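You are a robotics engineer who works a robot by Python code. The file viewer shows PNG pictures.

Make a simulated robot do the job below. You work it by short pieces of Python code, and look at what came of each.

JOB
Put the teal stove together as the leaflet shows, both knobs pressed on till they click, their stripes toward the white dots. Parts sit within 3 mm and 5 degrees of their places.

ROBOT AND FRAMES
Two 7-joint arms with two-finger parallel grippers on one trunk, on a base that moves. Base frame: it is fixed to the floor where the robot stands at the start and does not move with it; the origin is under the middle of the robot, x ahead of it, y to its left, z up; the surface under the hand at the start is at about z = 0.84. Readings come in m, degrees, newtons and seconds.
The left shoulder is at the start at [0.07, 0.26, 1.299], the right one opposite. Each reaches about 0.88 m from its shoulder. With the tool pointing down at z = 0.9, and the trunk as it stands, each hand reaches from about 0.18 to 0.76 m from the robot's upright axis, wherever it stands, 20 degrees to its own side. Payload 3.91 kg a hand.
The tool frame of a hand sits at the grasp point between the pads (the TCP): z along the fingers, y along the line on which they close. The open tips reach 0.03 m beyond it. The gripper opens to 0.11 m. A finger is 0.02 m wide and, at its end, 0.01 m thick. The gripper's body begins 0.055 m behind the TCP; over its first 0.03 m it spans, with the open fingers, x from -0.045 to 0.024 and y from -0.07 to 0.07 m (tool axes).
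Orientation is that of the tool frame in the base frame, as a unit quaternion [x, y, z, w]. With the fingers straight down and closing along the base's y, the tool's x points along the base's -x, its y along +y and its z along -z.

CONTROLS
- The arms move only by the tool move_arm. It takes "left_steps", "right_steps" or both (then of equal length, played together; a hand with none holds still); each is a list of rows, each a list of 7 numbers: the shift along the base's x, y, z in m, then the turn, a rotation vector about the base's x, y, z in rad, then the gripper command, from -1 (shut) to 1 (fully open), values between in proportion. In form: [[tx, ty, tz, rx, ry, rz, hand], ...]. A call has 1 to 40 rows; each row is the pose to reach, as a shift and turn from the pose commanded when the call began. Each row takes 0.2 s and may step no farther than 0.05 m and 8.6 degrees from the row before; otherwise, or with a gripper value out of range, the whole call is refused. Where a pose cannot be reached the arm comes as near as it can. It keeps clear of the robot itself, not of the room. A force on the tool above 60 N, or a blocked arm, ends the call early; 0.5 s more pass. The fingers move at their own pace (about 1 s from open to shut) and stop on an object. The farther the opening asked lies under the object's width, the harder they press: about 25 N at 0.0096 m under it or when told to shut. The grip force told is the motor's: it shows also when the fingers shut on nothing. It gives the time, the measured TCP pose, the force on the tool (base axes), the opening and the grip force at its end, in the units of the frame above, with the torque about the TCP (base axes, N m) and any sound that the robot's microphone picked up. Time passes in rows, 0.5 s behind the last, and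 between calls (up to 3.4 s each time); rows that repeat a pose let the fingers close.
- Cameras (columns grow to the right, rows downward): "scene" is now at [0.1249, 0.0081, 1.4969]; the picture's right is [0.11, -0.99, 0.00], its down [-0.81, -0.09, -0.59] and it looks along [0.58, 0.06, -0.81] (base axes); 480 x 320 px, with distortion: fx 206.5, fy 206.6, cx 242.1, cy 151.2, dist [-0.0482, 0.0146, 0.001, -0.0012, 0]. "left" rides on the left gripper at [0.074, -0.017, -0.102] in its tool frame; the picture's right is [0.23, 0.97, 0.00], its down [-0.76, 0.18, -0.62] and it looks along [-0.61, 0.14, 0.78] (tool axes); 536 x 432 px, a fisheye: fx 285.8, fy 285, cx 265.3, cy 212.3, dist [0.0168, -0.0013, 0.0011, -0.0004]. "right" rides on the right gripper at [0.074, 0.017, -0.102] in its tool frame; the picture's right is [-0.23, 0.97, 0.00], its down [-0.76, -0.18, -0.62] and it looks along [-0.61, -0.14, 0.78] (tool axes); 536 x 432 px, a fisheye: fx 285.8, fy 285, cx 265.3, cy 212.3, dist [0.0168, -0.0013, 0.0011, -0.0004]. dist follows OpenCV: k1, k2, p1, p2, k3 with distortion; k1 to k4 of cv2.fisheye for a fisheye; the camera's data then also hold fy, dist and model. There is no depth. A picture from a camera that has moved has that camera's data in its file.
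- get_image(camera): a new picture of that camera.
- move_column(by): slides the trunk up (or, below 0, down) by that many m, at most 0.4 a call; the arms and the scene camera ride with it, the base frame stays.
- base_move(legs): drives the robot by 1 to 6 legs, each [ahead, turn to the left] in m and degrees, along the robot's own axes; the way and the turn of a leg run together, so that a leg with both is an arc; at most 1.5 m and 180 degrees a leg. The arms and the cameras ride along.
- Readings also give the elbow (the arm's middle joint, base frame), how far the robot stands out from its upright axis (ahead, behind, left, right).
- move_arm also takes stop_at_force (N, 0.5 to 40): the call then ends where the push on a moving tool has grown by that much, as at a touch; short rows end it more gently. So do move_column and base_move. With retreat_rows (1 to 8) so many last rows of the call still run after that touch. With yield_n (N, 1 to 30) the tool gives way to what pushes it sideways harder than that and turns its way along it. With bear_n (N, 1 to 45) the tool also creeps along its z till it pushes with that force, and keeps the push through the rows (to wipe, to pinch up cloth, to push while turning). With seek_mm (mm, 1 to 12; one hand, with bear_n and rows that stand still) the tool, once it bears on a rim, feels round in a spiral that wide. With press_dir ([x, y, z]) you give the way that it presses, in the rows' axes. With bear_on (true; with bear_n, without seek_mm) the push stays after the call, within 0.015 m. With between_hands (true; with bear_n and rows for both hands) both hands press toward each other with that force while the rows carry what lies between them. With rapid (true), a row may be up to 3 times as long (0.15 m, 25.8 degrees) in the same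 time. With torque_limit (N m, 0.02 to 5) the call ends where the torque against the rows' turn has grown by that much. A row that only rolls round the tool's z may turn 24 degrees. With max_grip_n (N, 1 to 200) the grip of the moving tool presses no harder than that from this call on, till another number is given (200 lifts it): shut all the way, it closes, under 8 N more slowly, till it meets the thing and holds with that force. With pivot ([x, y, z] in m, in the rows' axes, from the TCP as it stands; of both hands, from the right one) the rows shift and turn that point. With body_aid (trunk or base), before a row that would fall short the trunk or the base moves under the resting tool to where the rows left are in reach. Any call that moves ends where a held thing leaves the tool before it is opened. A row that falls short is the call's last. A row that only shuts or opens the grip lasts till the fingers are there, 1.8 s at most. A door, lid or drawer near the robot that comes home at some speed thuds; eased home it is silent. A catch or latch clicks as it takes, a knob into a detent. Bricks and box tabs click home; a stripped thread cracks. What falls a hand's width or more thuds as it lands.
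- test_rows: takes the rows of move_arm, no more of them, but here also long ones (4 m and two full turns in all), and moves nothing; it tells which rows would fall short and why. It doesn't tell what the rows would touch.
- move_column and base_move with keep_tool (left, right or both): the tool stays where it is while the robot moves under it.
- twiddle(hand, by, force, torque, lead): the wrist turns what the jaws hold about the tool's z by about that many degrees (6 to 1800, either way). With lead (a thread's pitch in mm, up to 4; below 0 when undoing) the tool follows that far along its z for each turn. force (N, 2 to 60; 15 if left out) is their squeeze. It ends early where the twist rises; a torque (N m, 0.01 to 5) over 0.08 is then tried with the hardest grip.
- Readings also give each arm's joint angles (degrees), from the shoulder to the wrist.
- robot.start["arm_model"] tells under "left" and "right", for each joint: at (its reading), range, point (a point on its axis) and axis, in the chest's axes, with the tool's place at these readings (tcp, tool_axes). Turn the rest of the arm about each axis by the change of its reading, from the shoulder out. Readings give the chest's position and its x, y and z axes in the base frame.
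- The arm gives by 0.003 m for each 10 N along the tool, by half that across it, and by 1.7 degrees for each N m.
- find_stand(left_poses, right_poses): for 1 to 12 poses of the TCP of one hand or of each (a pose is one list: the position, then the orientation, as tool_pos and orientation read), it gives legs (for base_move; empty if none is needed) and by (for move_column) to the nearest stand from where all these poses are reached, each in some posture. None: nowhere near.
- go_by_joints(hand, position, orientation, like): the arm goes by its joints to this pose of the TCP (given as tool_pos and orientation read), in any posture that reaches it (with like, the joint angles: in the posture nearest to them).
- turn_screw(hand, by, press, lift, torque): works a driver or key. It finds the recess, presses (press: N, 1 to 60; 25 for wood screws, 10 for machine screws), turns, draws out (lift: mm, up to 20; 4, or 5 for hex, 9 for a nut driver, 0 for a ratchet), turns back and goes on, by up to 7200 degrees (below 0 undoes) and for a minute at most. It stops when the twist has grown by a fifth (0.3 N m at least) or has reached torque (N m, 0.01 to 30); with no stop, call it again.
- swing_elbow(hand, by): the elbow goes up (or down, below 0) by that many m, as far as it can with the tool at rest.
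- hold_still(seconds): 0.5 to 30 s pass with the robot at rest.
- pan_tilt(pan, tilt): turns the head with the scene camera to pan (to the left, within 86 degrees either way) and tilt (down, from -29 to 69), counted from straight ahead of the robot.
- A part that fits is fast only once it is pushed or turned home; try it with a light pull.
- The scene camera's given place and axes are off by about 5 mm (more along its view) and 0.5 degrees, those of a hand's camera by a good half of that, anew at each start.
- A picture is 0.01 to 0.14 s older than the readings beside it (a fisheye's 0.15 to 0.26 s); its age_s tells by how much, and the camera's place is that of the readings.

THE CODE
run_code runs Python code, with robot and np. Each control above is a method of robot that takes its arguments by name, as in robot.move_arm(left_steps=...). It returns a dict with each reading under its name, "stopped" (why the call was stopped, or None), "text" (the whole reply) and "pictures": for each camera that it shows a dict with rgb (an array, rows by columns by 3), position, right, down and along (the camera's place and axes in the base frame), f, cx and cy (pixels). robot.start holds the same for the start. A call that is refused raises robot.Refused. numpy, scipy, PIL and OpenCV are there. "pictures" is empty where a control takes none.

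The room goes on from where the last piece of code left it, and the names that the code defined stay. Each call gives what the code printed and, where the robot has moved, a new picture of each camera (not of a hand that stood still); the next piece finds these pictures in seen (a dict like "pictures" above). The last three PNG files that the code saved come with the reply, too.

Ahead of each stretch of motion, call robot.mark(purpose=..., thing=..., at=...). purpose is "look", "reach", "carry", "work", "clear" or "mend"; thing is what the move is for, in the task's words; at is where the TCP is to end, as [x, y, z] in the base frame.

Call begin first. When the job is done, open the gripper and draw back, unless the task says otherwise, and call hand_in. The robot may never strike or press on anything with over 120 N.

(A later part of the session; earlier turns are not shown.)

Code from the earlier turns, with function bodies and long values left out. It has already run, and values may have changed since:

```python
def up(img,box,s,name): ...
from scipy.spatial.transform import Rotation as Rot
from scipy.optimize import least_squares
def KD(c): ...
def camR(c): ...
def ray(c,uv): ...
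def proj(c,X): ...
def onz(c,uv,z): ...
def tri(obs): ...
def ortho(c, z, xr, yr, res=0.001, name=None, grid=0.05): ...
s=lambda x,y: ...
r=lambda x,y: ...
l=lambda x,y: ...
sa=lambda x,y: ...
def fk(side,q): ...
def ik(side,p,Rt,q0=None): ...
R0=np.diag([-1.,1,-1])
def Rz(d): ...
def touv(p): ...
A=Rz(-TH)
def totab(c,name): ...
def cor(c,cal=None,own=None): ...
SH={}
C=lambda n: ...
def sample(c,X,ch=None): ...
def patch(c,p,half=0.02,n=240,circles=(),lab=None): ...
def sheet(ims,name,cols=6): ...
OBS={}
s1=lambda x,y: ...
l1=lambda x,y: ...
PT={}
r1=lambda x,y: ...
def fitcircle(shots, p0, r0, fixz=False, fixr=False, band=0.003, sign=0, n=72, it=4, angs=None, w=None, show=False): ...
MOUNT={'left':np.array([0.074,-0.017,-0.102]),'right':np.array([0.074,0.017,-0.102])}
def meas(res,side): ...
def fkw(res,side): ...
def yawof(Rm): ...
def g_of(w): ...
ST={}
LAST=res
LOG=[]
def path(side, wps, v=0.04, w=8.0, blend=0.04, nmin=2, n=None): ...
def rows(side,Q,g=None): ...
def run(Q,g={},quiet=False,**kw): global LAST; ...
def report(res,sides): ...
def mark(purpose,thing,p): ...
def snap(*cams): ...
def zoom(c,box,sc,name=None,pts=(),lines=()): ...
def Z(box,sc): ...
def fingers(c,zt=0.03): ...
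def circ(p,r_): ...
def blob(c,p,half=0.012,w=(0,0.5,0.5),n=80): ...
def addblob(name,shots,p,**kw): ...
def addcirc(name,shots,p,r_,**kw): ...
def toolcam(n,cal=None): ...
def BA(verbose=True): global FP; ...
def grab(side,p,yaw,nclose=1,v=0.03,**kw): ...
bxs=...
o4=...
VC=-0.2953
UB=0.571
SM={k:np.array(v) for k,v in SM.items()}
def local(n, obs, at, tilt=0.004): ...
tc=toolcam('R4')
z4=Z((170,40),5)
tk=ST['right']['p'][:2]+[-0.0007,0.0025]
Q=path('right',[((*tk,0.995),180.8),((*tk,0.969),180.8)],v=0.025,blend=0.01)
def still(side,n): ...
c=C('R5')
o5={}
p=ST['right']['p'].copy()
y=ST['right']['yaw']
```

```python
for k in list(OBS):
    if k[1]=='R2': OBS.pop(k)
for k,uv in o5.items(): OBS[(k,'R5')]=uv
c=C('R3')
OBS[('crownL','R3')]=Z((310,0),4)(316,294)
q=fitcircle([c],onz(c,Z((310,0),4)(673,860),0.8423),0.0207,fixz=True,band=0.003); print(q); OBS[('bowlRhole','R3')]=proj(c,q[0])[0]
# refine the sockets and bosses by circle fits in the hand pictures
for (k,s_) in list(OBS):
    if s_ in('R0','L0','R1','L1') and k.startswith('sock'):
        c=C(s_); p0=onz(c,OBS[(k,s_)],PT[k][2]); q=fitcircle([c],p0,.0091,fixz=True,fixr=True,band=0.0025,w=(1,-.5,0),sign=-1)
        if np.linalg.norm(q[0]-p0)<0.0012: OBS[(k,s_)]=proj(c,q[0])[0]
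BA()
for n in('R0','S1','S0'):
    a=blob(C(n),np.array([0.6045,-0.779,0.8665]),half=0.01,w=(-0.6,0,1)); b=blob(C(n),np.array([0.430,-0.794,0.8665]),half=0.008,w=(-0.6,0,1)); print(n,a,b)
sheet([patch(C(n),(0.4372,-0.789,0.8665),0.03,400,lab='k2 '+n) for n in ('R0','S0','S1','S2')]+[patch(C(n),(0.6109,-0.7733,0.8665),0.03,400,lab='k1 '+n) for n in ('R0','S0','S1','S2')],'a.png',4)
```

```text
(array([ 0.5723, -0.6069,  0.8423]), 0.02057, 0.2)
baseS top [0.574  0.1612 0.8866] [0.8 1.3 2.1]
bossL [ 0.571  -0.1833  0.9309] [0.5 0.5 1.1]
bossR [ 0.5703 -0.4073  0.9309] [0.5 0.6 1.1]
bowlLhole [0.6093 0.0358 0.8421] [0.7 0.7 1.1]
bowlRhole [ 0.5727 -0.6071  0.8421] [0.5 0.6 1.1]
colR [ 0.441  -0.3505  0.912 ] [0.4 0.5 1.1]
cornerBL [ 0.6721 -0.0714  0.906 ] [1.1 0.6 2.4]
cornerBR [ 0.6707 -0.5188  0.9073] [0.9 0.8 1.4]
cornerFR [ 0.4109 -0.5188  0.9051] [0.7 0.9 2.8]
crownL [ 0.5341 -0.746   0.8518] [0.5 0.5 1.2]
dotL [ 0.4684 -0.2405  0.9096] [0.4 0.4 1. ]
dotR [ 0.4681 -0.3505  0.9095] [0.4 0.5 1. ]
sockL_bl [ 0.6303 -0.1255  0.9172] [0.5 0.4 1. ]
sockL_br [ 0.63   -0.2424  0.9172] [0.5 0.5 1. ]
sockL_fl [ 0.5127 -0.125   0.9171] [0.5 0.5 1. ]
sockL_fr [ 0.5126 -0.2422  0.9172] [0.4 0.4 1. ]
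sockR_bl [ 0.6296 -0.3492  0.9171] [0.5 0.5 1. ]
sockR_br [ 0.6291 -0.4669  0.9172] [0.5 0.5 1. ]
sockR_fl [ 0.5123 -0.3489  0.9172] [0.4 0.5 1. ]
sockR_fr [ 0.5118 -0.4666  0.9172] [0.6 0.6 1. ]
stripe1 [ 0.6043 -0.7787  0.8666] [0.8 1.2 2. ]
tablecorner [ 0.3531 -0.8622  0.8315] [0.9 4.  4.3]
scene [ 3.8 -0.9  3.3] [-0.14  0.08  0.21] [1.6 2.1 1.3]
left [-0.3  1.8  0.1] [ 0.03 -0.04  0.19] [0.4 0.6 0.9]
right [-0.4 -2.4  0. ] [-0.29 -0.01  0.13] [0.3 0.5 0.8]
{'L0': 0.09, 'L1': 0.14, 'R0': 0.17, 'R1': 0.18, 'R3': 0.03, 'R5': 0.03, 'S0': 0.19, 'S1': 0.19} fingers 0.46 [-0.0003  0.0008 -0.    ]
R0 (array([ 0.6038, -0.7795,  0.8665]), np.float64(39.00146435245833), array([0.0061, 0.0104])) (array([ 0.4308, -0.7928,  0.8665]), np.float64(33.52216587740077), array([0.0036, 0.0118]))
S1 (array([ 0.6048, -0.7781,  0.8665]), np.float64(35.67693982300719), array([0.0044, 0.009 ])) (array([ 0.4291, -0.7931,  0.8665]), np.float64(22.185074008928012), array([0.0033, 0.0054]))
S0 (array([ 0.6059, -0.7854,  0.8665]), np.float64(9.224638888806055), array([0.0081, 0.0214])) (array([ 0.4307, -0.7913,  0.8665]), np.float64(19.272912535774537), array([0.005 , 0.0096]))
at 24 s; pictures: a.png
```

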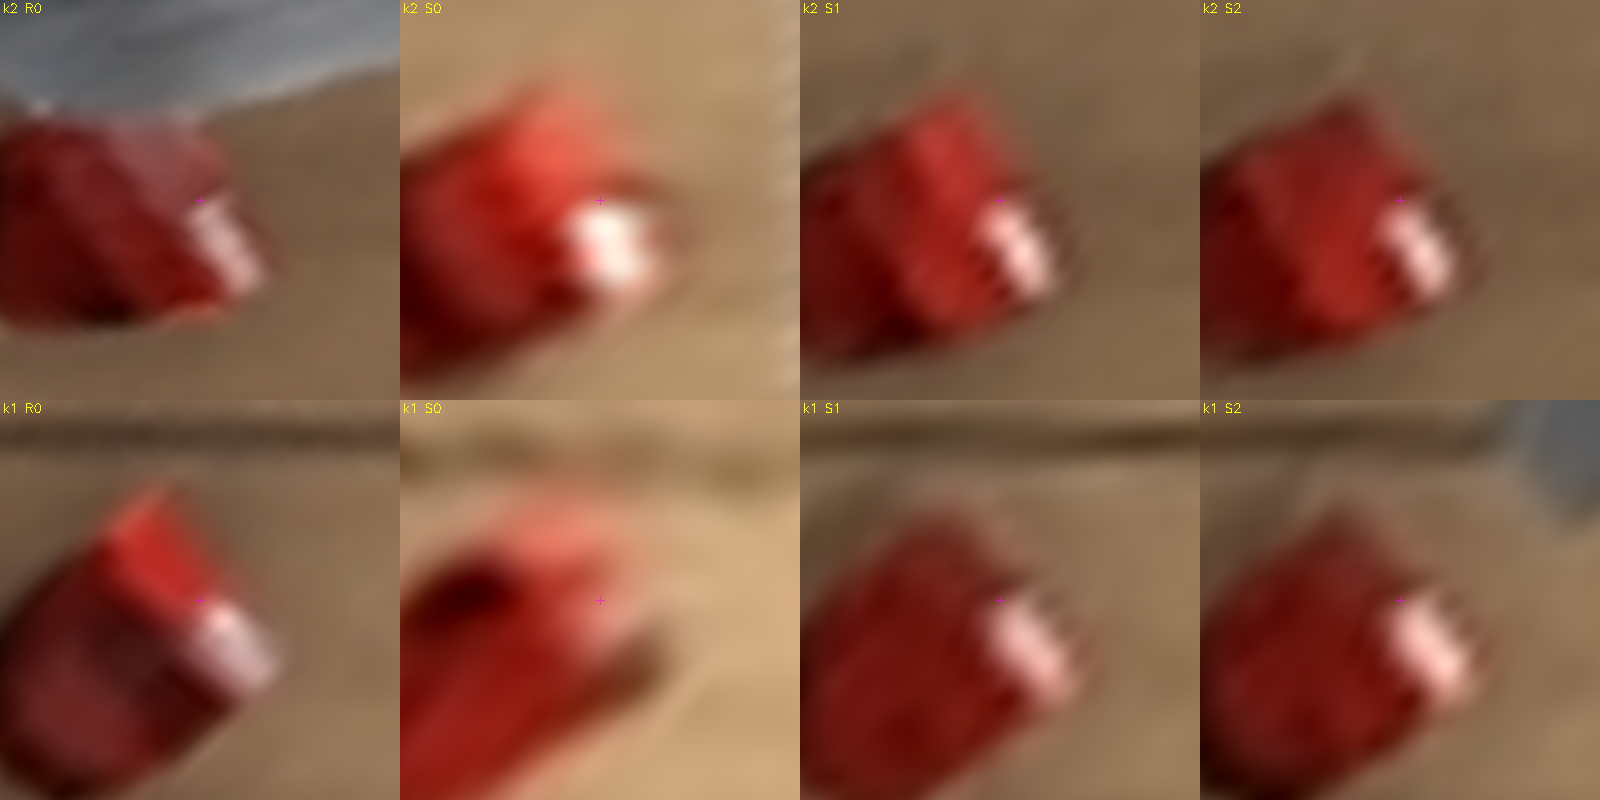

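```python
def Rof(yaw): return Rz(yaw)@R0
CAMROT={k:Rot.from_matrix(np.array([SH[n]['Rt'].T@camR(SH[n]) for n in SH if SH[n]['name']==k])).mean().as_matrix() for k in('left','right')}
def sync(side):
    p,Rm=meas(LAST,side); c=totab(robot.get_image(camera=side)['pictures'][side],side)
    Rm=Rot.from_matrix(np.array([Rm,camR(c)@CAMROT[side].T])).mean().as_matrix()
    ST[side]['p']=(p+c['position']-Rm@MOUNT[side])/2; ST[side]['R']=Rm
    ST[side]['yaw']+= (yawof(Rm)-ST[side]['yaw']+180)%360-180
def rows(side,Q,g=None,level=True):
    Q=np.array(Q,float); g=ST[side]['g'] if g is None else g
    G=np.full(len(Q),g) if np.ndim(g)==0 else g
    tilt=Rot.from_matrix(ST[side]['R']@Rof(ST[side]['yaw']).T).as_rotvec()
    out=[]; far=0
    for q,gg in zip(Q,G):
        far=max(far,np.linalg.norm(q[:3]-ST[side]['p']))
        k=max(0,1-far/0.03) if level else 1
        Rt=Rot.from_rotvec(tilt*k).as_matrix()@Rof(q[3])
        out.append([float(x) for x in np.r_[A.T@(q[:3]-ST[side]['p']),A.T@Rot.from_matrix(Rt@ST[side]['R'].T).as_rotvec(),gg]])
    return out
def run(Q,g={},quiet=False,level=True,**kw):
    global LAST
    n=len(next(iter(Q.values())))
    for i0 in range(0,n,40):
        a={s_+'_steps':rows(s_,q[i0:i0+40],(g[s_] if np.ndim(g.get(s_))==0 else g[s_][i0:i0+40]) if s_ in g else None,level) for s_,q in Q.items()}
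        res=robot.move_arm(**a,**kw); LAST=res
        for s_,q in Q.items():
            q=np.array(q[i0:i0+40]); last=a[s_+'_steps'][-1]; ST[s_]['g']=last[6]; ST[s_]['yaw']=q[-1][3]
            if res['stopped'] or 'bear_n' in kw or 'yield_n' in kw: sync(s_)
            else: ST[s_]['p']=q[-1][:3].copy(); ST[s_]['R']=Rot.from_rotvec(A@np.array(last[3:6])).as_matrix()@ST[s_]['R']
            LOG.append((s_,ST[s_]['p'].copy(),res))
        if res['stopped']: break
    if not quiet: report(res,list(Q))
    return res
ST['left']['R']=Rof(ST['left']['yaw']); sync('right')
k2=np.array([0.4375,-0.788,0.8838]); p=ST['right']['p'].copy()
mark('clear','first knob',p+[0,0,0.04])
run({'right':still('right',1)},{'right':g_of(0.04)},quiet=True)
mark('reach','second knob',k2)
Q=path('right',[(p+[0,0,0.06],178),((*k2[:2],1.0),36),(k2+[0,0,0.05],32)],blend=[0.03,0.06])
run({'right':Q})
```

```text
t 29.6 stopped: None
  >> right joints allow a turn about the tool's z of: [70.0, -270.0]
  right cmd [ 0.4375 -0.788   0.9338] meas [ 0.439  -0.7882  0.9333] fk [ 0.4391 -0.7878  0.9322] yaw 32.1 zax [-0.004  -0.0003] 
    F [ 0.3  0.1 -0.8] T [0.03 0.01 0.03] w 0.0397 gf 0.1 q [99.4, 76.7, -125.3, 118.7, -65.8, -10.2, 96.4]
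at 30 s; pictures: scene, right
```

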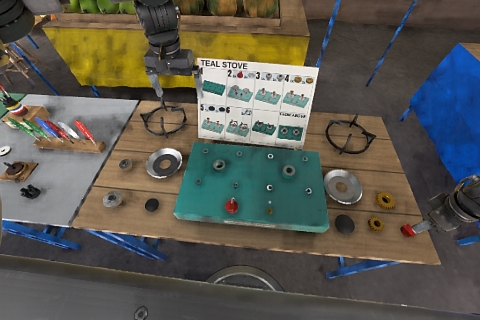

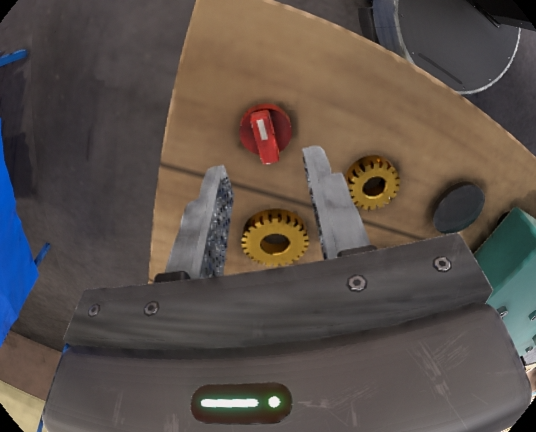

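```python
old=totab(seen['right'],'right'); print(old['position'],old['age_s'])
n=snap('right')[0]; c=C(n); print(SH[n]['position'],c['age_s'])
print('seen',blob(cor(old),np.array([0.4303,-0.7925,0.8665]),half=0.009,w=(-0.3,0,1)))
print('now ',blob(c,np.array([0.4303,-0.7925,0.8665]),half=0.009,w=(-0.3,0,1)))
print(np.abs(old['rgb'].astype(float)-c['rgb']).mean())
print(fitcircle([n],(0.4375,-0.788,0.852),0.018,fixz=True,band=0.003,w=(1,-1,0),sign=-1,angs=[(70,170,250,350)]))
zoom(c,(220,90,536,280),5,'a.png')
```

```text
[ 0.3676 -0.8129  1.0353] 0.202
  shot R6 tcp by cam [ 0.4389 -0.7881  0.933 ]
[ 0.3677 -0.813   1.0354] 0.202
seen (array([ 0.4302, -0.7939,  0.8665]), np.float64(32.51878656363422), array([0.0037, 0.0137]))
now  (array([ 0.4303, -0.7939,  0.8665]), np.float64(32.46391384740127), array([0.0037, 0.0137]))
6.432768161507278
(array([ 0.4368, -0.7897,  0.852 ]), 0.01809, 0.29)
at 30 s; pictures: a.png
```

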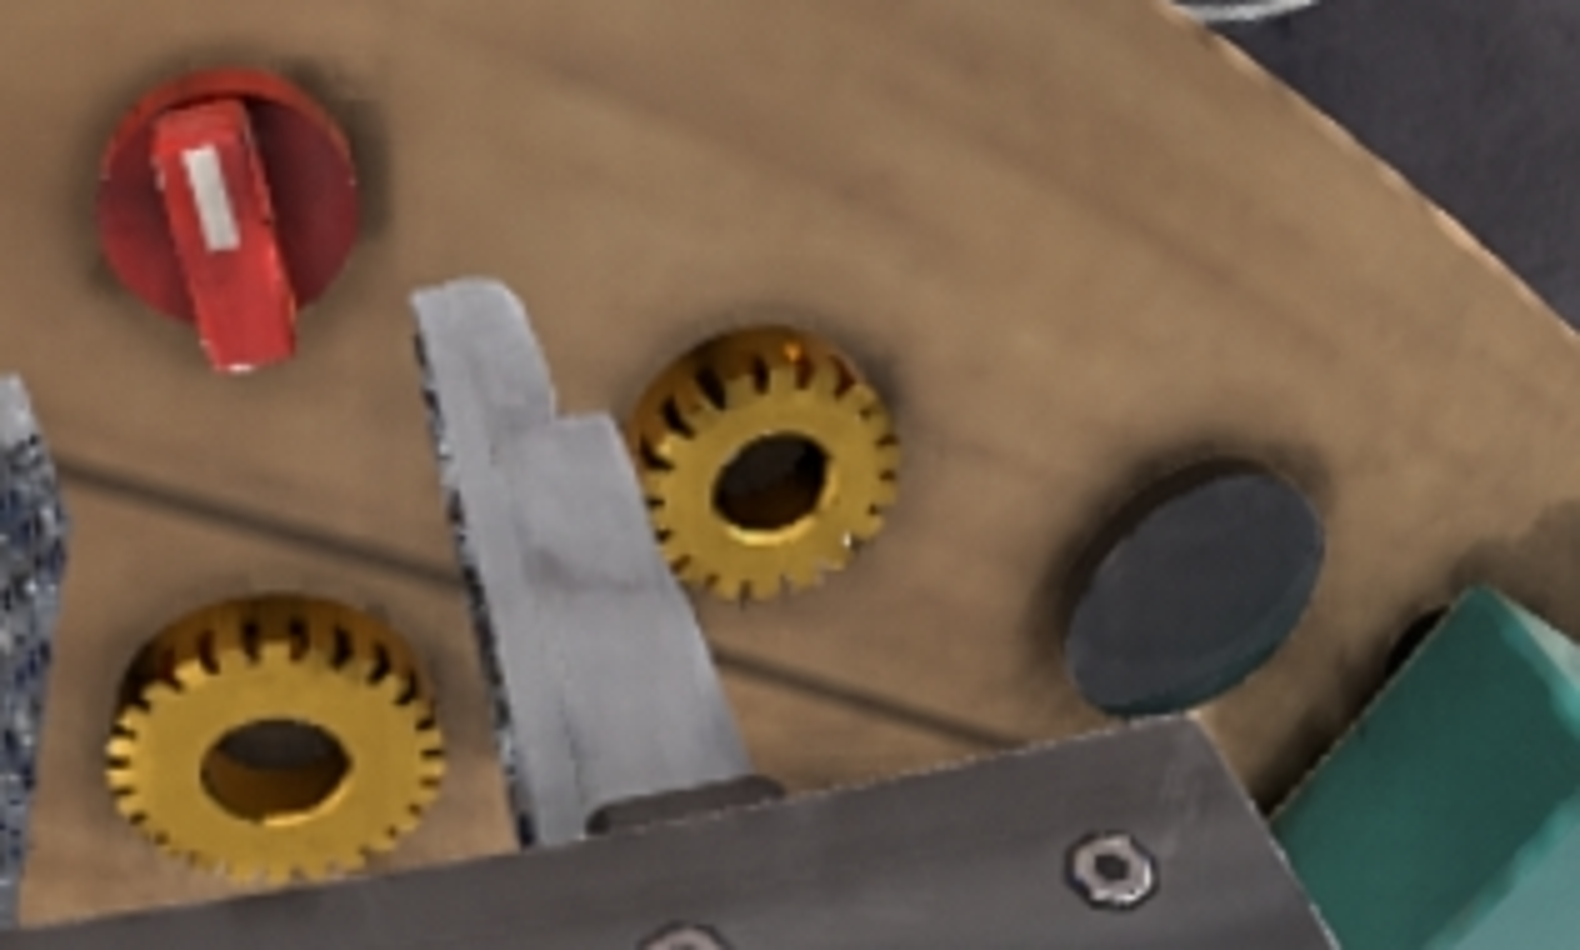

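```python
z6=Z((220,90),5)
print(onz(c,z6(276,772),0.8518),PT['crownL'])
print(onz(c,z6(1529,662),0.9085),PT['cornerFR'])
print(onz(c,z6(773,488),0.8518), tri([(C('R0'),r(279,461)),(C('S1'),s1(1228,553)),(C('S0'),s(1062,357)),(c,z6(773,488))]))
g_=robot.get_image(camera='right'); print(g_['text'])
```

```text
[ 0.5354 -0.7468  0.8518] [ 0.5341 -0.746   0.8518]
[ 0.4027 -0.579   0.9085] [ 0.4109 -0.5188  0.9051]
[ 0.4512 -0.6926  0.8518] (array([ 0.4506, -0.6928,  0.8525]), [array([0.1, 0.5]), array([-0.,  0.]), array([-0. ,  0.1]), array([ 0.4, -0.2])])
taken
at 30 s; pictures: none, as the robot has not moved
```

```python
OBS[('crownL','R6')]=z6(276,772)
for s_,uv in (('R0',r(279,461)),('S1',s1(1228,553)),('S0',s(1062,357)),('R6',z6(773,488))): OBS[('crownS',s_)]=np.array(uv)
def trim(side,n):
    ST[side]['p']=(ST[side]['p']+2*SH[n]['tcp']+fkw(LAST,side))/4
trim('right','R6')
k2=np.array([0.4372,-0.7895,0.8835])
mark('reach','second knob',k2)
res=grab('right',k2,32.5)
assert 0.009<res['right_gripper_width']<0.013 and not res['stopped']
spR=np.array([0.4412,-0.3505])
mark('carry','second knob',[*spR,0.956])
Q=path('right',[((*k2[:2],1.02),45),((*spR,1.018),180)],blend=0.08)
Q=np.vstack([Q,Q[-1]])
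run({'right':Q})
n=snap('right')[0]; c=C(n); print(n)
zoom(c,(170,40,370,240),5,'a.png',pts=[PT['colR'],PT['dotR']])
```

```text
t 31.5 stopped: None
  >> right joints allow a turn about the tool's z of: [80.0, -260.0]
  right cmd [ 0.4372 -0.7895  0.8835] meas [ 0.4384 -0.7889  0.8838] fk [ 0.438  -0.7882  0.883 ] yaw 32.6 zax [-0.004  -0.0003] 
    F [0.5 0.8 0. ] T [-0.01 -0.   -0.02] w 0.011 gf 24.8 q [87.6, 74.3, -122.4, 113.5, -58.0, -13.6, 92.2]
t 36.5 stopped: None
  >> right joints allow a turn about the tool's z of: [140.0, -200.0]
  right cmd [ 0.4412 -0.3505  1.018 ] meas [ 0.4429 -0.3493  1.0187] fk [ 0.4411 -0.3501  1.0187] yaw 179.8 zax [0.0063 0.0006] 
    F [-0.4 -0.  -0.4] T [-0.03 -0.01 -0.04] w 0.0109 gf 24.9 q [108.4, -0.1, -115.0, 128.9, -59.3, -0.5, 34.3]
  shot R7 tcp by cam [ 0.4413 -0.3499  1.0171]
R7
at 36 s; pictures: scene, right, a.png
```

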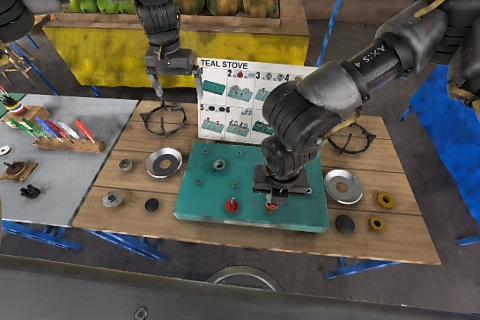

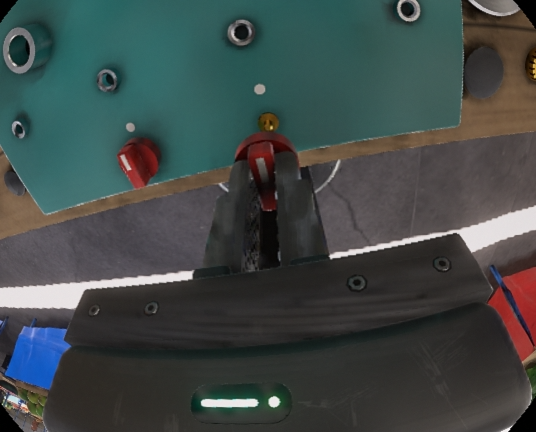

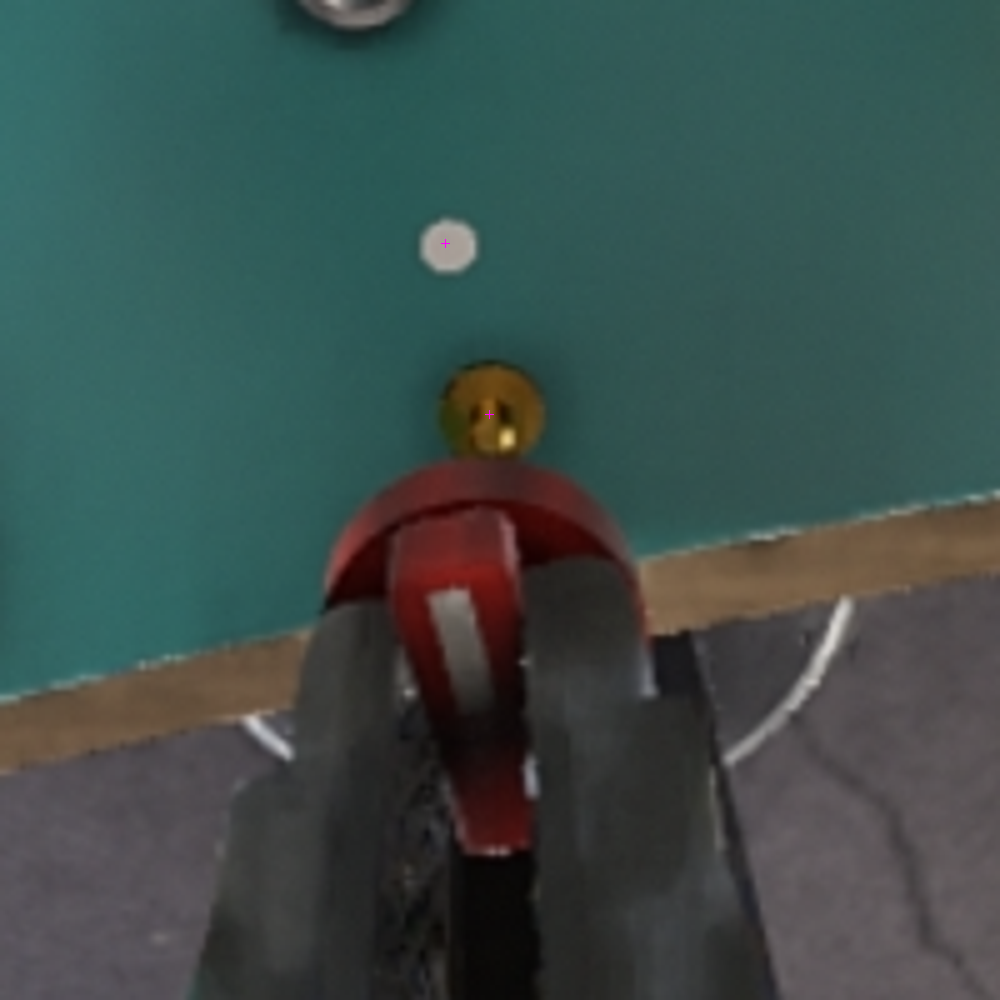

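```python
tc=toolcam('R7'); kk=fitcircle([tc],(0,0,0.043),0.018,fixz=True,band=0.002,w=(1,-1,0),sign=-1,angs=[(-60,60)]); print(kk)
def addstove(n,keys):
    c=C(n); o={}
    for k in keys:
        p0=PT.get(k,SM[k])
        if k.startswith('dot'): q=blob(c,p0,half=0.007)[0]
        elif k.startswith('col'): q=fitcircle([c],p0,.008,fixz=True,band=0.002,w=(1,0,-1),sign=-1)[0]
        elif k.startswith('sock'): q=fitcircle([c],p0,.0091,fixz=True,fixr=True,band=0.002,w=(1,-.5,0),sign=-1)[0]
        else: q=fitcircle([c],p0,.0185,fixz=True,band=0.0025,w=(1,-.5,0),sign=-1); print(q); q=q[0]
        print(k,np.round((q-p0)[:2]*1000,1),end='; '); OBS[(k,n)]=o[k]=proj(c,q)[0]
    print(); return o
o7=addstove('R7',['dotL','dotR','colR','sockL_fl','sockL_fr','sockR_fl','sockR_fr','bossL'])
c=C('R7'); sp=onz(c,o7['colR'],0.912); kn=c['tcp']+c['Rt']@kk[0]; print(sp,kn)
print('knob1 stripe',blob(c,np.array([0.45,-0.2405,0.9385]),half=0.009,w=(-0.3,0,1)))
tk=ST['right']['p'][:2]+(sp-kn)[:2]
mark('carry','second knob',[*tk,0.956])
run({'right':path('right',[((*tk,0.995),180.1),((*tk,0.969),180.1)],v=0.025,blend=0.01)})
mark('work','second knob',[*tk,0.956])
res=run({'right':still('right',8)},bear_n=25,seek_mm=3)
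if 'snap' in res['text'] or 'click' in res['text']:
    p=ST['right']['p'].copy(); y=ST['right']['yaw']
    run({'right':np.array([[*(p+[0,0,dz]),y] for dz in(0.0007,0.0014,0.002,0.0025,0.003,0.003,0.003)])},stop_at_force=4,level=False)
print(snap('right'))
```

```text
(array([-0.0002,  0.    ,  0.043 ]), 0.01782, 0.0)
dotL [-0.2 -0.2]; dotR [-0.5 -0.4]; colR [-0.1 -0.4]; sockL_fl [-0.2 -0.4]; sockL_fr [-0.4 -0.6]; sockR_fl [-0.5 -0.4]; sockR_fr [-0.3 -0. ]; (array([ 0.571 , -0.1842,  0.9309]), 0.01905, 0.08)
bossL [-0.  -0.8]; 
[ 0.4409 -0.3509  0.912 ] [ 0.4421 -0.3496  0.9749]
knob1 stripe (array([ 0.4496, -0.2405,  0.9385]), np.float64(179.82817339574825), array([0.0035, 0.0134]))
t 37.6 stopped: None
  >> right joints allow a turn about the tool's z of: [140.0, -200.0]
  right cmd [ 0.44   -0.3518  0.969 ] meas [ 0.4396 -0.3502  0.9698] fk [ 0.4417 -0.3506  0.9698] yaw -179.7 zax [0. 0.] 
    F [-0.1 -0.  -0.5] T [-0.    0.01  0.  ] w 0.0109 gf 24.9 q [102.0, -1.6, -120.0, 125.8, -58.3, -6.9, 31.5]
t 40.6 stopped: stopped in row 8 (right hand): it sank and bears again, or is held from two sides; the commanded pose is now the measured one
  >> right joints allow a turn about the tool's z of: [140.0, -200.0]
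  >> the right tool went since the first touch: [0.0008, 0.0007, -0.0079]
  >> heard: snap
  >> stopped in row 8 (right hand): it sank and bears again, or is held from two sides; the commanded pose is now the measured one
  right cmd [ 0.4406 -0.3508  0.957 ] meas [ 0.4417 -0.3508  0.9576] fk [ 0.442  -0.3498  0.9571] yaw -179.9 zax [ 0.005  -0.0052] 
    F [-1.7 -0.   0.8] T [ 0.07 -0.07 -0.02] w 0.0109 gf 25.2 q [100.2, -2.2, -120.8, 124.5, -58.7, -8.2, 30.9]
t 41.8 stopped: stopped in row 3 (right hand): the force on the tool changed by as much as was asked; the commanded pose now lies on the row's line, as far along as the tool got
  >> right joints allow a turn about the tool's z of: [140.0, -200.0]
  >> stopped in row 3 (right hand): the force on the tool changed by as much as was asked; the commanded pose now lies on the row's line, as far along as the tool got
  right cmd [ 0.4406 -0.3508  0.957 ] meas [ 0.4417 -0.3508  0.9576] fk [ 0.4423 -0.3498  0.9569] yaw 179.9 zax [ 0.005  -0.0052] 
    F [-2.3 -1.1  0.2] T [ 0.03 -0.03  0.01] w 0.0109 gf 24.8 q [100.1, -2.2, -120.9, 124.3, -58.7, -8.2, 30.8]
  shot R8 tcp by cam [ 0.4395 -0.3506  0.9564]
['R8']
at 42 s; pictures: scene, right
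```

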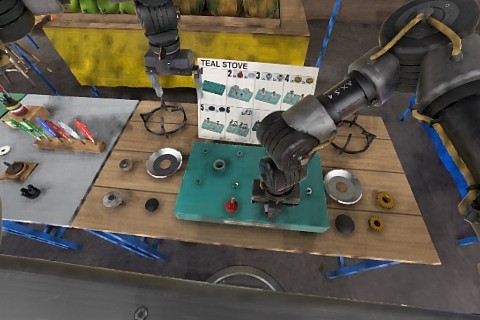

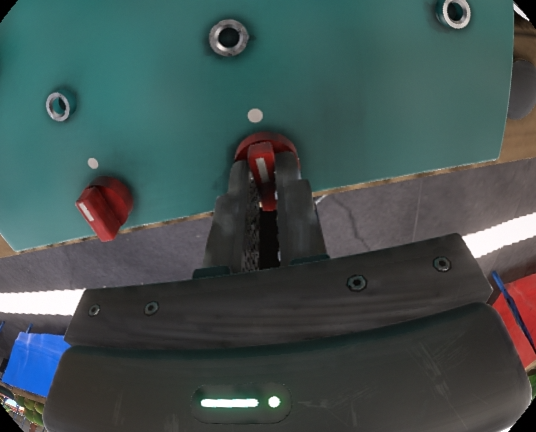

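```python
addstove('R8',['dotL','dotR','sockL_fr','sockR_fl','sockR_fr'])
BA(['boss','bowl','crown','col','dot'])
p=PT['bowlRhole']; c=C('R3'); z3=Z((310,0),4)
top=[z3(*q) for q in((447,950),(500,850),(560,780),(640,703),(720,652),(800,625),(880,632),(740,1070),(820,995),(890,912))]
low=[z3(*q) for q in((415,955),(452,868),(520,780),(600,700),(700,630),(780,600),(850,598),(895,612))]
for nm,uv in(('top',top),('low',low)):
    f=lambda x:np.linalg.norm(onz(c,uv,x[0])[:,:2]-p[:2],axis=1)-x[1]
    o=least_squares(f,[0.855,0.065],x_scale=0.001); print(nm,o.x,np.round(o.fun*1000,1))
    if nm=='top': tp=o.x
    else: lw=o.x
ln=lambda p:[circ([*p[:2],tp[0]],tp[1]),circ([*p[:2],lw[0]],lw[1]),circ(p,0.0462)]
zoom(c,(400,135,536,290),6,'a.png',lines=ln(p))
sheet([zoom(C('L0'),(255,0,375,110),6,lines=ln(PT['bowlLhole'])),zoom(C('L0'),(255,0,375,110),6)],'b.png')
sheet([zoom(C('R4'),(0,0,90,130),7),zoom(C('R1'),(160,0,280,60),7)],'c.png')
```

```text
dotL [-0.8 -0.5]; dotR [-0.8 -0.6]; sockL_fr [-0.8 -0.6]; sockR_fl [-0.8 -0.6]; sockR_fr [-0.4 -0.5]; 
bossL [ 0.571  -0.1836  0.9307] [0.4 0.4 0.9]
bossR [ 0.5702 -0.4076  0.9307] [0.5 0.5 0.9]
bowlLhole [0.609  0.0358 0.8422] [0.7 0.7 1. ]
bowlRhole [ 0.5727 -0.6075  0.8422] [0.4 0.5 1. ]
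colR [ 0.4408 -0.3509  0.912 ] [0.3 0.3 1. ]
crownL [ 0.5342 -0.7464  0.8523] [0.4 0.4 1. ]
crownS [ 0.4502 -0.6929  0.8528] [0.5 0.5 1.1]
dotL [ 0.4681 -0.2407  0.9096] [0.3 0.3 0.9]
dotR [ 0.4678 -0.3508  0.9095] [0.3 0.3 0.9]
scene [ 4.1 -0.9  2.8] [-0.15  0.07  0.18] [1.6 2.  1.3]
left [-0.3  1.9 -0. ] [ 0.07 -0.03  0.18] [0.4 0.6 0.8]
right [-0.4 -2.4 -0.1] [-0.29 -0.01  0.09] [0.3 0.5 0.8]
{'L0': 0.09, 'L1': 0.14, 'R0': 0.19, 'R1': 0.17, 'R3': 0.04, 'R5': 0.06, 'R6': 0.09, 'R7': 0.1, 'R8': 0.06, 'S0': 0.2, 'S1': 0.19} fingers 0.44 [-0.0003  0.0008 -0.    ]
top [0.857 0.061] [-0.4 -0.6 -1.2 -0.   0.6  1.   1.1  3.  -2.3 -1.2]
low [0.8562 0.0664] [-0.1  0.3 -0.5 -0.2  0.4  0.4 -0.1 -0.1]
at 42 s; pictures: a.png, b.png, c.png
```

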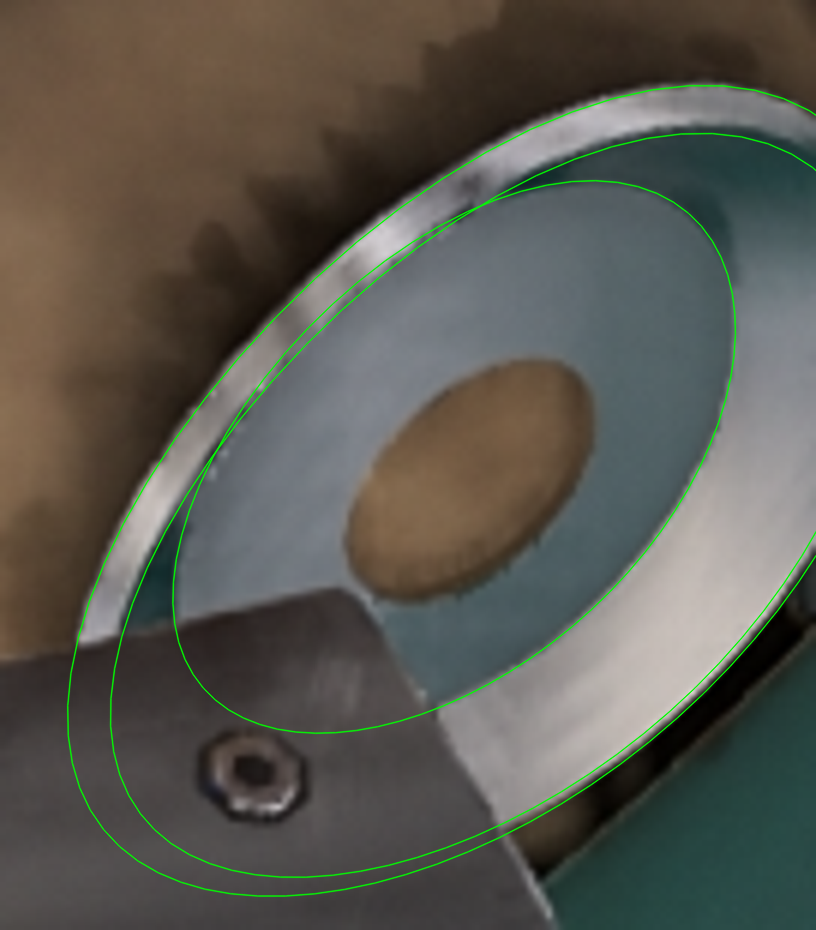

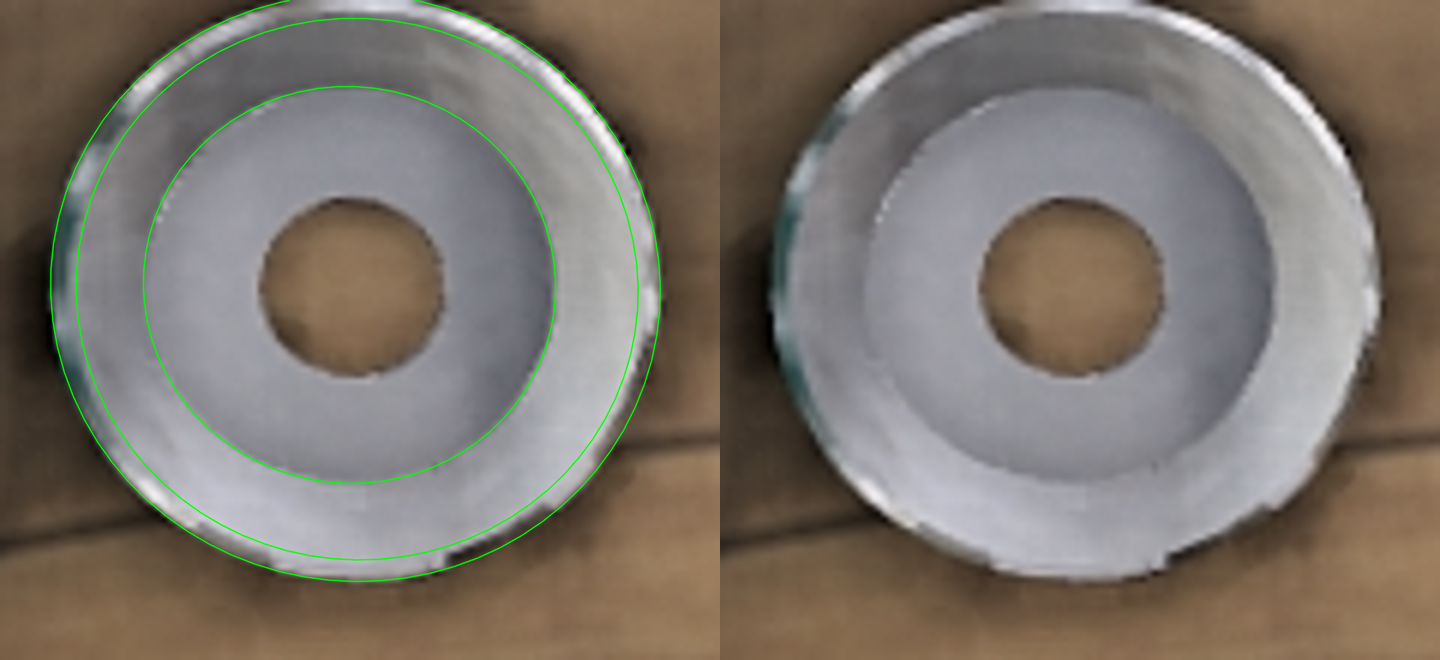

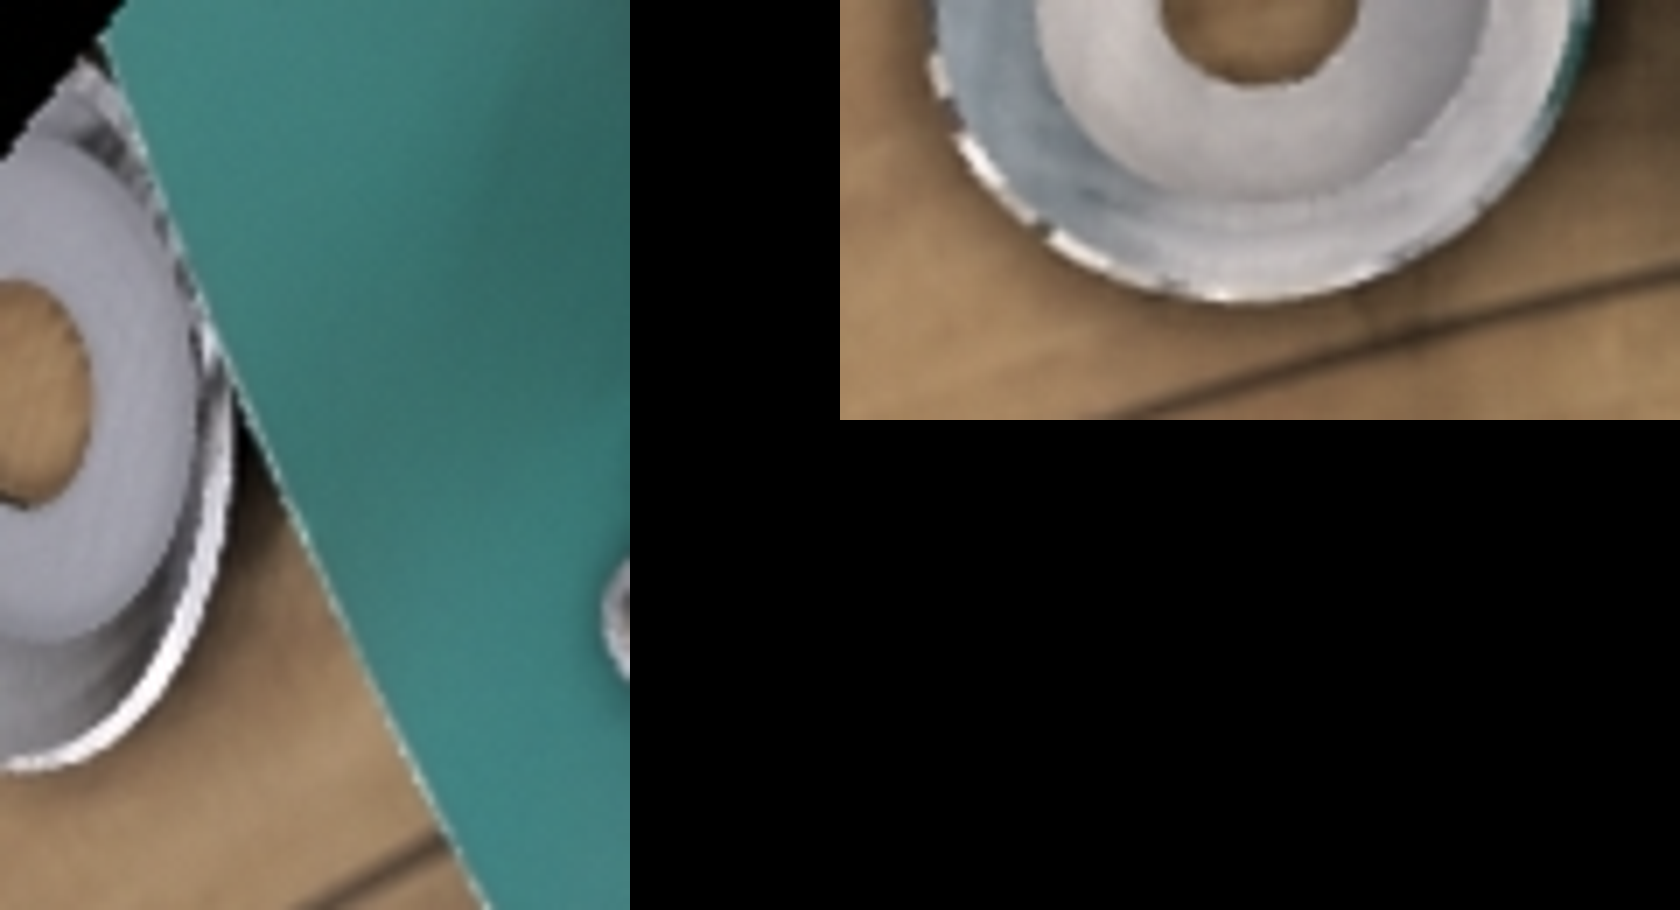

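```python
def Rx(d): return Rot.from_euler('x',d,degrees=True).as_matrix()
def Rof(yaw,tilt=0): return Rz(yaw)@Rx(tilt)@R0
def ikw(side,p,Rt,q0):
    Mc=A@np.array(LAST['chest axes']).T; pc=A@np.array(LAST['chest position'])
    q,e=ik(side,Mc.T@(np.array(p)-pc),Mc.T@Rt,q0); return q,e,pc+Mc@fk(side,q)[2][3]
top2=top[:7]+[Z((400,135),6)(*q) for q in((570,775),(700,672),(800,540))]
c=C('R3'); p=PT['bowlRhole']
o=least_squares(lambda x:np.linalg.norm(onz(c,top2,x[0])[:,:2]-p[:2],axis=1)-x[1],[0.855,0.065],x_scale=0.001); print(o.x,np.round(o.fun*1000,1))
for side,bw,bs,opts in(('right',PT['bowlRhole'],PT['bossR'],[(20,45),(0,45),(200,-45),(180,-45),(120,-45),(90,-45)]),('left',PT['bowlLhole'],PT['bossL'],[(-22,-45),(0,-45),(-202,45),(-180,45),(-120,45),(-90,45)])):
    for yaw,tl in opts:
        Rt=Rof(yaw,tl); az=np.radians(yaw-90*np.sign(tl)); e_=np.array([np.cos(az),np.sin(az),0])
        out=[]
        for cc in(bw,bs+[0,0,-0.018]):
            q0=np.array([95,40,-115,95,-60,0,140-abs(yaw)])
            q,e,el=ikw(side,cc+e_*0.058+[0,0,0.008]-0.03*Rt[:,2],Rt,q0); out.append('%s e%.1f elz %.2f'%(np.round(q),e,el[2]))
        print(side,yaw,tl,*out)
```

```text
[0.8561 0.0602] [-0.3 -0.8 -1.4 -0.2  0.5  1.2  1.7 -0.5  0.2 -0.4]
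right 20 45 [  79.   43. -127.   59.  -43.   59.   96.] e0.0 elz 1.23 [  79.   40. -104.   87.  -47.   33.  122.] e0.0 elz 1.23
right 0 45 [  73.   59. -113.   78.  -33.   40.  117.] e0.0 elz 1.22 [  77.   50. -106.  105.  -32.   14.  142.] e0.0 elz 1.23
right 200 -45 [  79.   43. -127.   59.  -43.   59.  -84.] e0.0 elz 1.23 [  79.   40. -104.   87.  -47.   33.  -58.] e0.0 elz 1.23
right 180 -45 [  73.   59. -113.   78.  -33.   40.  -63.] e0.0 elz 1.22 [  77.   50. -106.  105.  -32.   14.  -38.] e0.0 elz 1.23
right 120 -45 [  60.   73. -121.  120.   14.  -25.  -24.] e0.0 elz 1.22 [ 52.  48. -94. 137. -18. -67.  -0.] e0.0 elz 1.13
right 90 -45 [  35.   58. -106.  129.   56.  -62.  -45.] e0.0 elz 1.11 [  49.   28.  -99.  135.   -1. -106.    8.] e0.0 elz 1.07
left -22 -45 [  79.   37. -139.   44.  -31.   73.  101.] e0.0 elz 1.22 [  80.   40. -104.   87.  -48.   34.  120.] e0.0 elz 1.24
left 0 -45 [  74.   56. -114.   68.  -35.   47.  114.] e0.0 elz 1.22 [  77.   52. -106.  106.  -31.   13.  143.] e0.0 elz 1.23
left -202 45 [  79.   37. -139.   44.  -31.   73.  -79.] e0.0 elz 1.22 [  80.   40. -104.   87.  -48.   34.  -60.] e0.0 elz 1.24
left -180 45 [  74.   56. -114.   68.  -35.   47.  -66.] e0.0 elz 1.22 [  77.   52. -106.  106.  -31.   13.  -37.] e0.0 elz 1.23
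left -120 45 [  65.   73. -122.  115.   10.  -20.  -19.] e0.0 elz 1.23 [ 49.  49. -91. 138. -18. -67.  -2.] e0.0 elz 1.12
left -90 45 [  53.   61. -120.  125.   37.  -60.  -18.] e0.0 elz 1.16 [  50.   29. -100.  135.   -1. -106.   10.] e0.0 elz 1.07
at 42 s; pictures: none, as the robot has not moved
```

```python
for s_ in ST: ST[s_]['tilt']=0.
def path(side,wps,v=0.04,w=7.8,blend=0.04,nmin=2,n=None,settle=0):
    Q=np.array([np.r_[ST[side]['p'],ST[side]['yaw'],ST[side]['tilt']]]+[np.r_[np.array(x[0],float),x[1],x[2] if len(x)>2 else 0.] for x in wps])
    cost=lambda D:np.maximum(np.linalg.norm(D[:,:3],axis=1)/v,np.linalg.norm(D[:,3:],axis=1)/w)
    D=[Q[0]]
    for i in range(1,len(Q)-1):
        la=np.linalg.norm((Q[i]-Q[i-1])[:3])+1e-9; lb=np.linalg.norm((Q[i+1]-Q[i])[:3])+1e-9
        bl=blend[i-1] if np.ndim(blend) else blend
        a=Q[i]+(Q[i-1]-Q[i])*min(0.5,bl/la); b=Q[i]+(Q[i+1]-Q[i])*min(0.5,bl/lb)
        for t in np.linspace(0,1,12): D.append((1-t)**2*a+2*t*(1-t)*Q[i]+t*t*b)
    D.append(Q[-1]); D=np.array(D); sc=np.r_[0,np.cumsum(cost(np.diff(D,axis=0))+1e-9)]
    N=n or max(nmin,int(np.ceil(sc[-1]+2)))
    wt=np.minimum(1,np.minimum(np.arange(1,N+1),np.arange(N,0,-1))/3); ss=np.cumsum(wt)/wt.sum()*sc[-1]
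    ss=np.r_[ss,[ss[-1]]*settle]
    return np.stack([np.interp(ss,sc,D[:,k]) for k in range(5)],1)
def still(side,n): return np.array([np.r_[ST[side]['p'],ST[side]['yaw'],ST[side]['tilt']]]*n)
def rows(side,Q,g=None,level=True):
    Q=np.array(Q,float); g=ST[side]['g'] if g is None else g
    G=np.full(len(Q),g) if np.ndim(g)==0 else g
    err=Rot.from_matrix(ST[side]['R']@Rof(ST[side]['yaw'],ST[side]['tilt']).T).as_rotvec()
    out=[]; far=0
    for q,gg in zip(Q,G):
        far=max(far,np.linalg.norm(q[:3]-ST[side]['p']))
        k=max(0,1-far/0.03) if level else 1
        Rt=Rot.from_rotvec(err*k).as_matrix()@Rof(q[3],q[4])
        out.append([float(x) for x in np.r_[A.T@(q[:3]-ST[side]['p']),A.T@Rot.from_matrix(Rt@ST[side]['R'].T).as_rotvec(),gg]])
    return out
def run(Q,g={},quiet=False,level=True,**kw):
    global LAST
    n=len(next(iter(Q.values())))
    for i0 in range(0,n,40):
        a={s_+'_steps':rows(s_,q[i0:i0+40],(g[s_] if np.ndim(g.get(s_))==0 else g[s_][i0:i0+40]) if s_ in g else None,level) for s_,q in Q.items()}
        tt=robot.test_rows(**a)['text']
        if 'every row is in reach' not in tt: raise RuntimeError(tt)
        res=robot.move_arm(**a,**kw); LAST=res
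        for s_,q in Q.items():
            q=np.array(q[i0:i0+40]); last=a[s_+'_steps'][-1]; ST[s_]['g']=last[6]; ST[s_]['yaw']=q[-1][3]; ST[s_]['tilt']=q[-1][4]
            if res['stopped'] or 'bear_n' in kw or 'yield_n' in kw: sync(s_)
            else: ST[s_]['p']=q[-1][:3].copy(); ST[s_]['R']=Rot.from_rotvec(A@np.array(last[3:6])).as_matrix()@ST[s_]['R']
            LOG.append((s_,ST[s_]['p'].copy(),res))
        if res['stopped']: break
    if not quiet: report(res,list(Q))
    return res
def rimpose(ctr,yaw,tl,ins=0.010,off=0.0035):
    az=np.radians(yaw-90*np.sign(tl)); e=np.array([np.cos(az),np.sin(az),0]); ez=np.array([0,0,1.]); a=np.radians(44)
    d=-np.cos(a)*e-np.sin(a)*ez; nn=-np.sin(a)*e+np.cos(a)*ez
    return np.array(ctr)+0.0645*e+0.0146*ez+ins*d+off*nn-0.03*Rof(yaw,tl)[:,2]
p=ST['right']['p'].copy()
mark('clear','second knob',p+[0,0,0.04])
run({'right':still('right',1)},{'right':g_of(0.026)},quiet=True)
gR=rimpose(PT['bowlRhole'],200,-46); zt=Rof(200,-46)[:,2]; print(gR)
mark('reach','right drip bowl',gR)
Q=path('right',[(p+[0,0,0.06],180,0),(gR-0.14*zt,200,-46),(gR-0.028*zt,200,-46)],blend=[0.03,0.05],settle=1)
G=np.where(np.arange(len(Q))<4,g_of(0.026),g_of(0.014))
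run({'right':Q},{'right':G})
n=snap('right')[0]; c=C(n); print(n)
ln=lambda p:[circ(p+[0,0,0.016],0.063),circ(p+[0,0,0.0133],0.0661),circ(p,0.0462),circ(p,0.0207)]
zoom(c,(150,0,536,290),4,'a.png',lines=ln(PT['bowlRhole'])+fingers(c))
```

```text
[ 0.5988 -0.6793  0.8732]
t 46.8 stopped: None
  >> right joints allow a turn about the tool's z of: [290.0, -110.0]
  right cmd [ 0.6057 -0.6982  0.8926] meas [ 0.6086 -0.6971  0.8929] fk [ 0.6093 -0.6963  0.8935] yaw -160.0 zax [-0.249   0.6774] 
    F [ 0.  -0.1  0.1] T [-0.    0.02 -0.03] w 0.0138 gf 0.0 q [80.5, 41.4, -126.3, 52.6, -51.3, 64.2, -91.3]
  shot R9 tcp by cam [ 0.6074 -0.698   0.8918]
R9
at 47 s; pictures: scene, right, a.png
```

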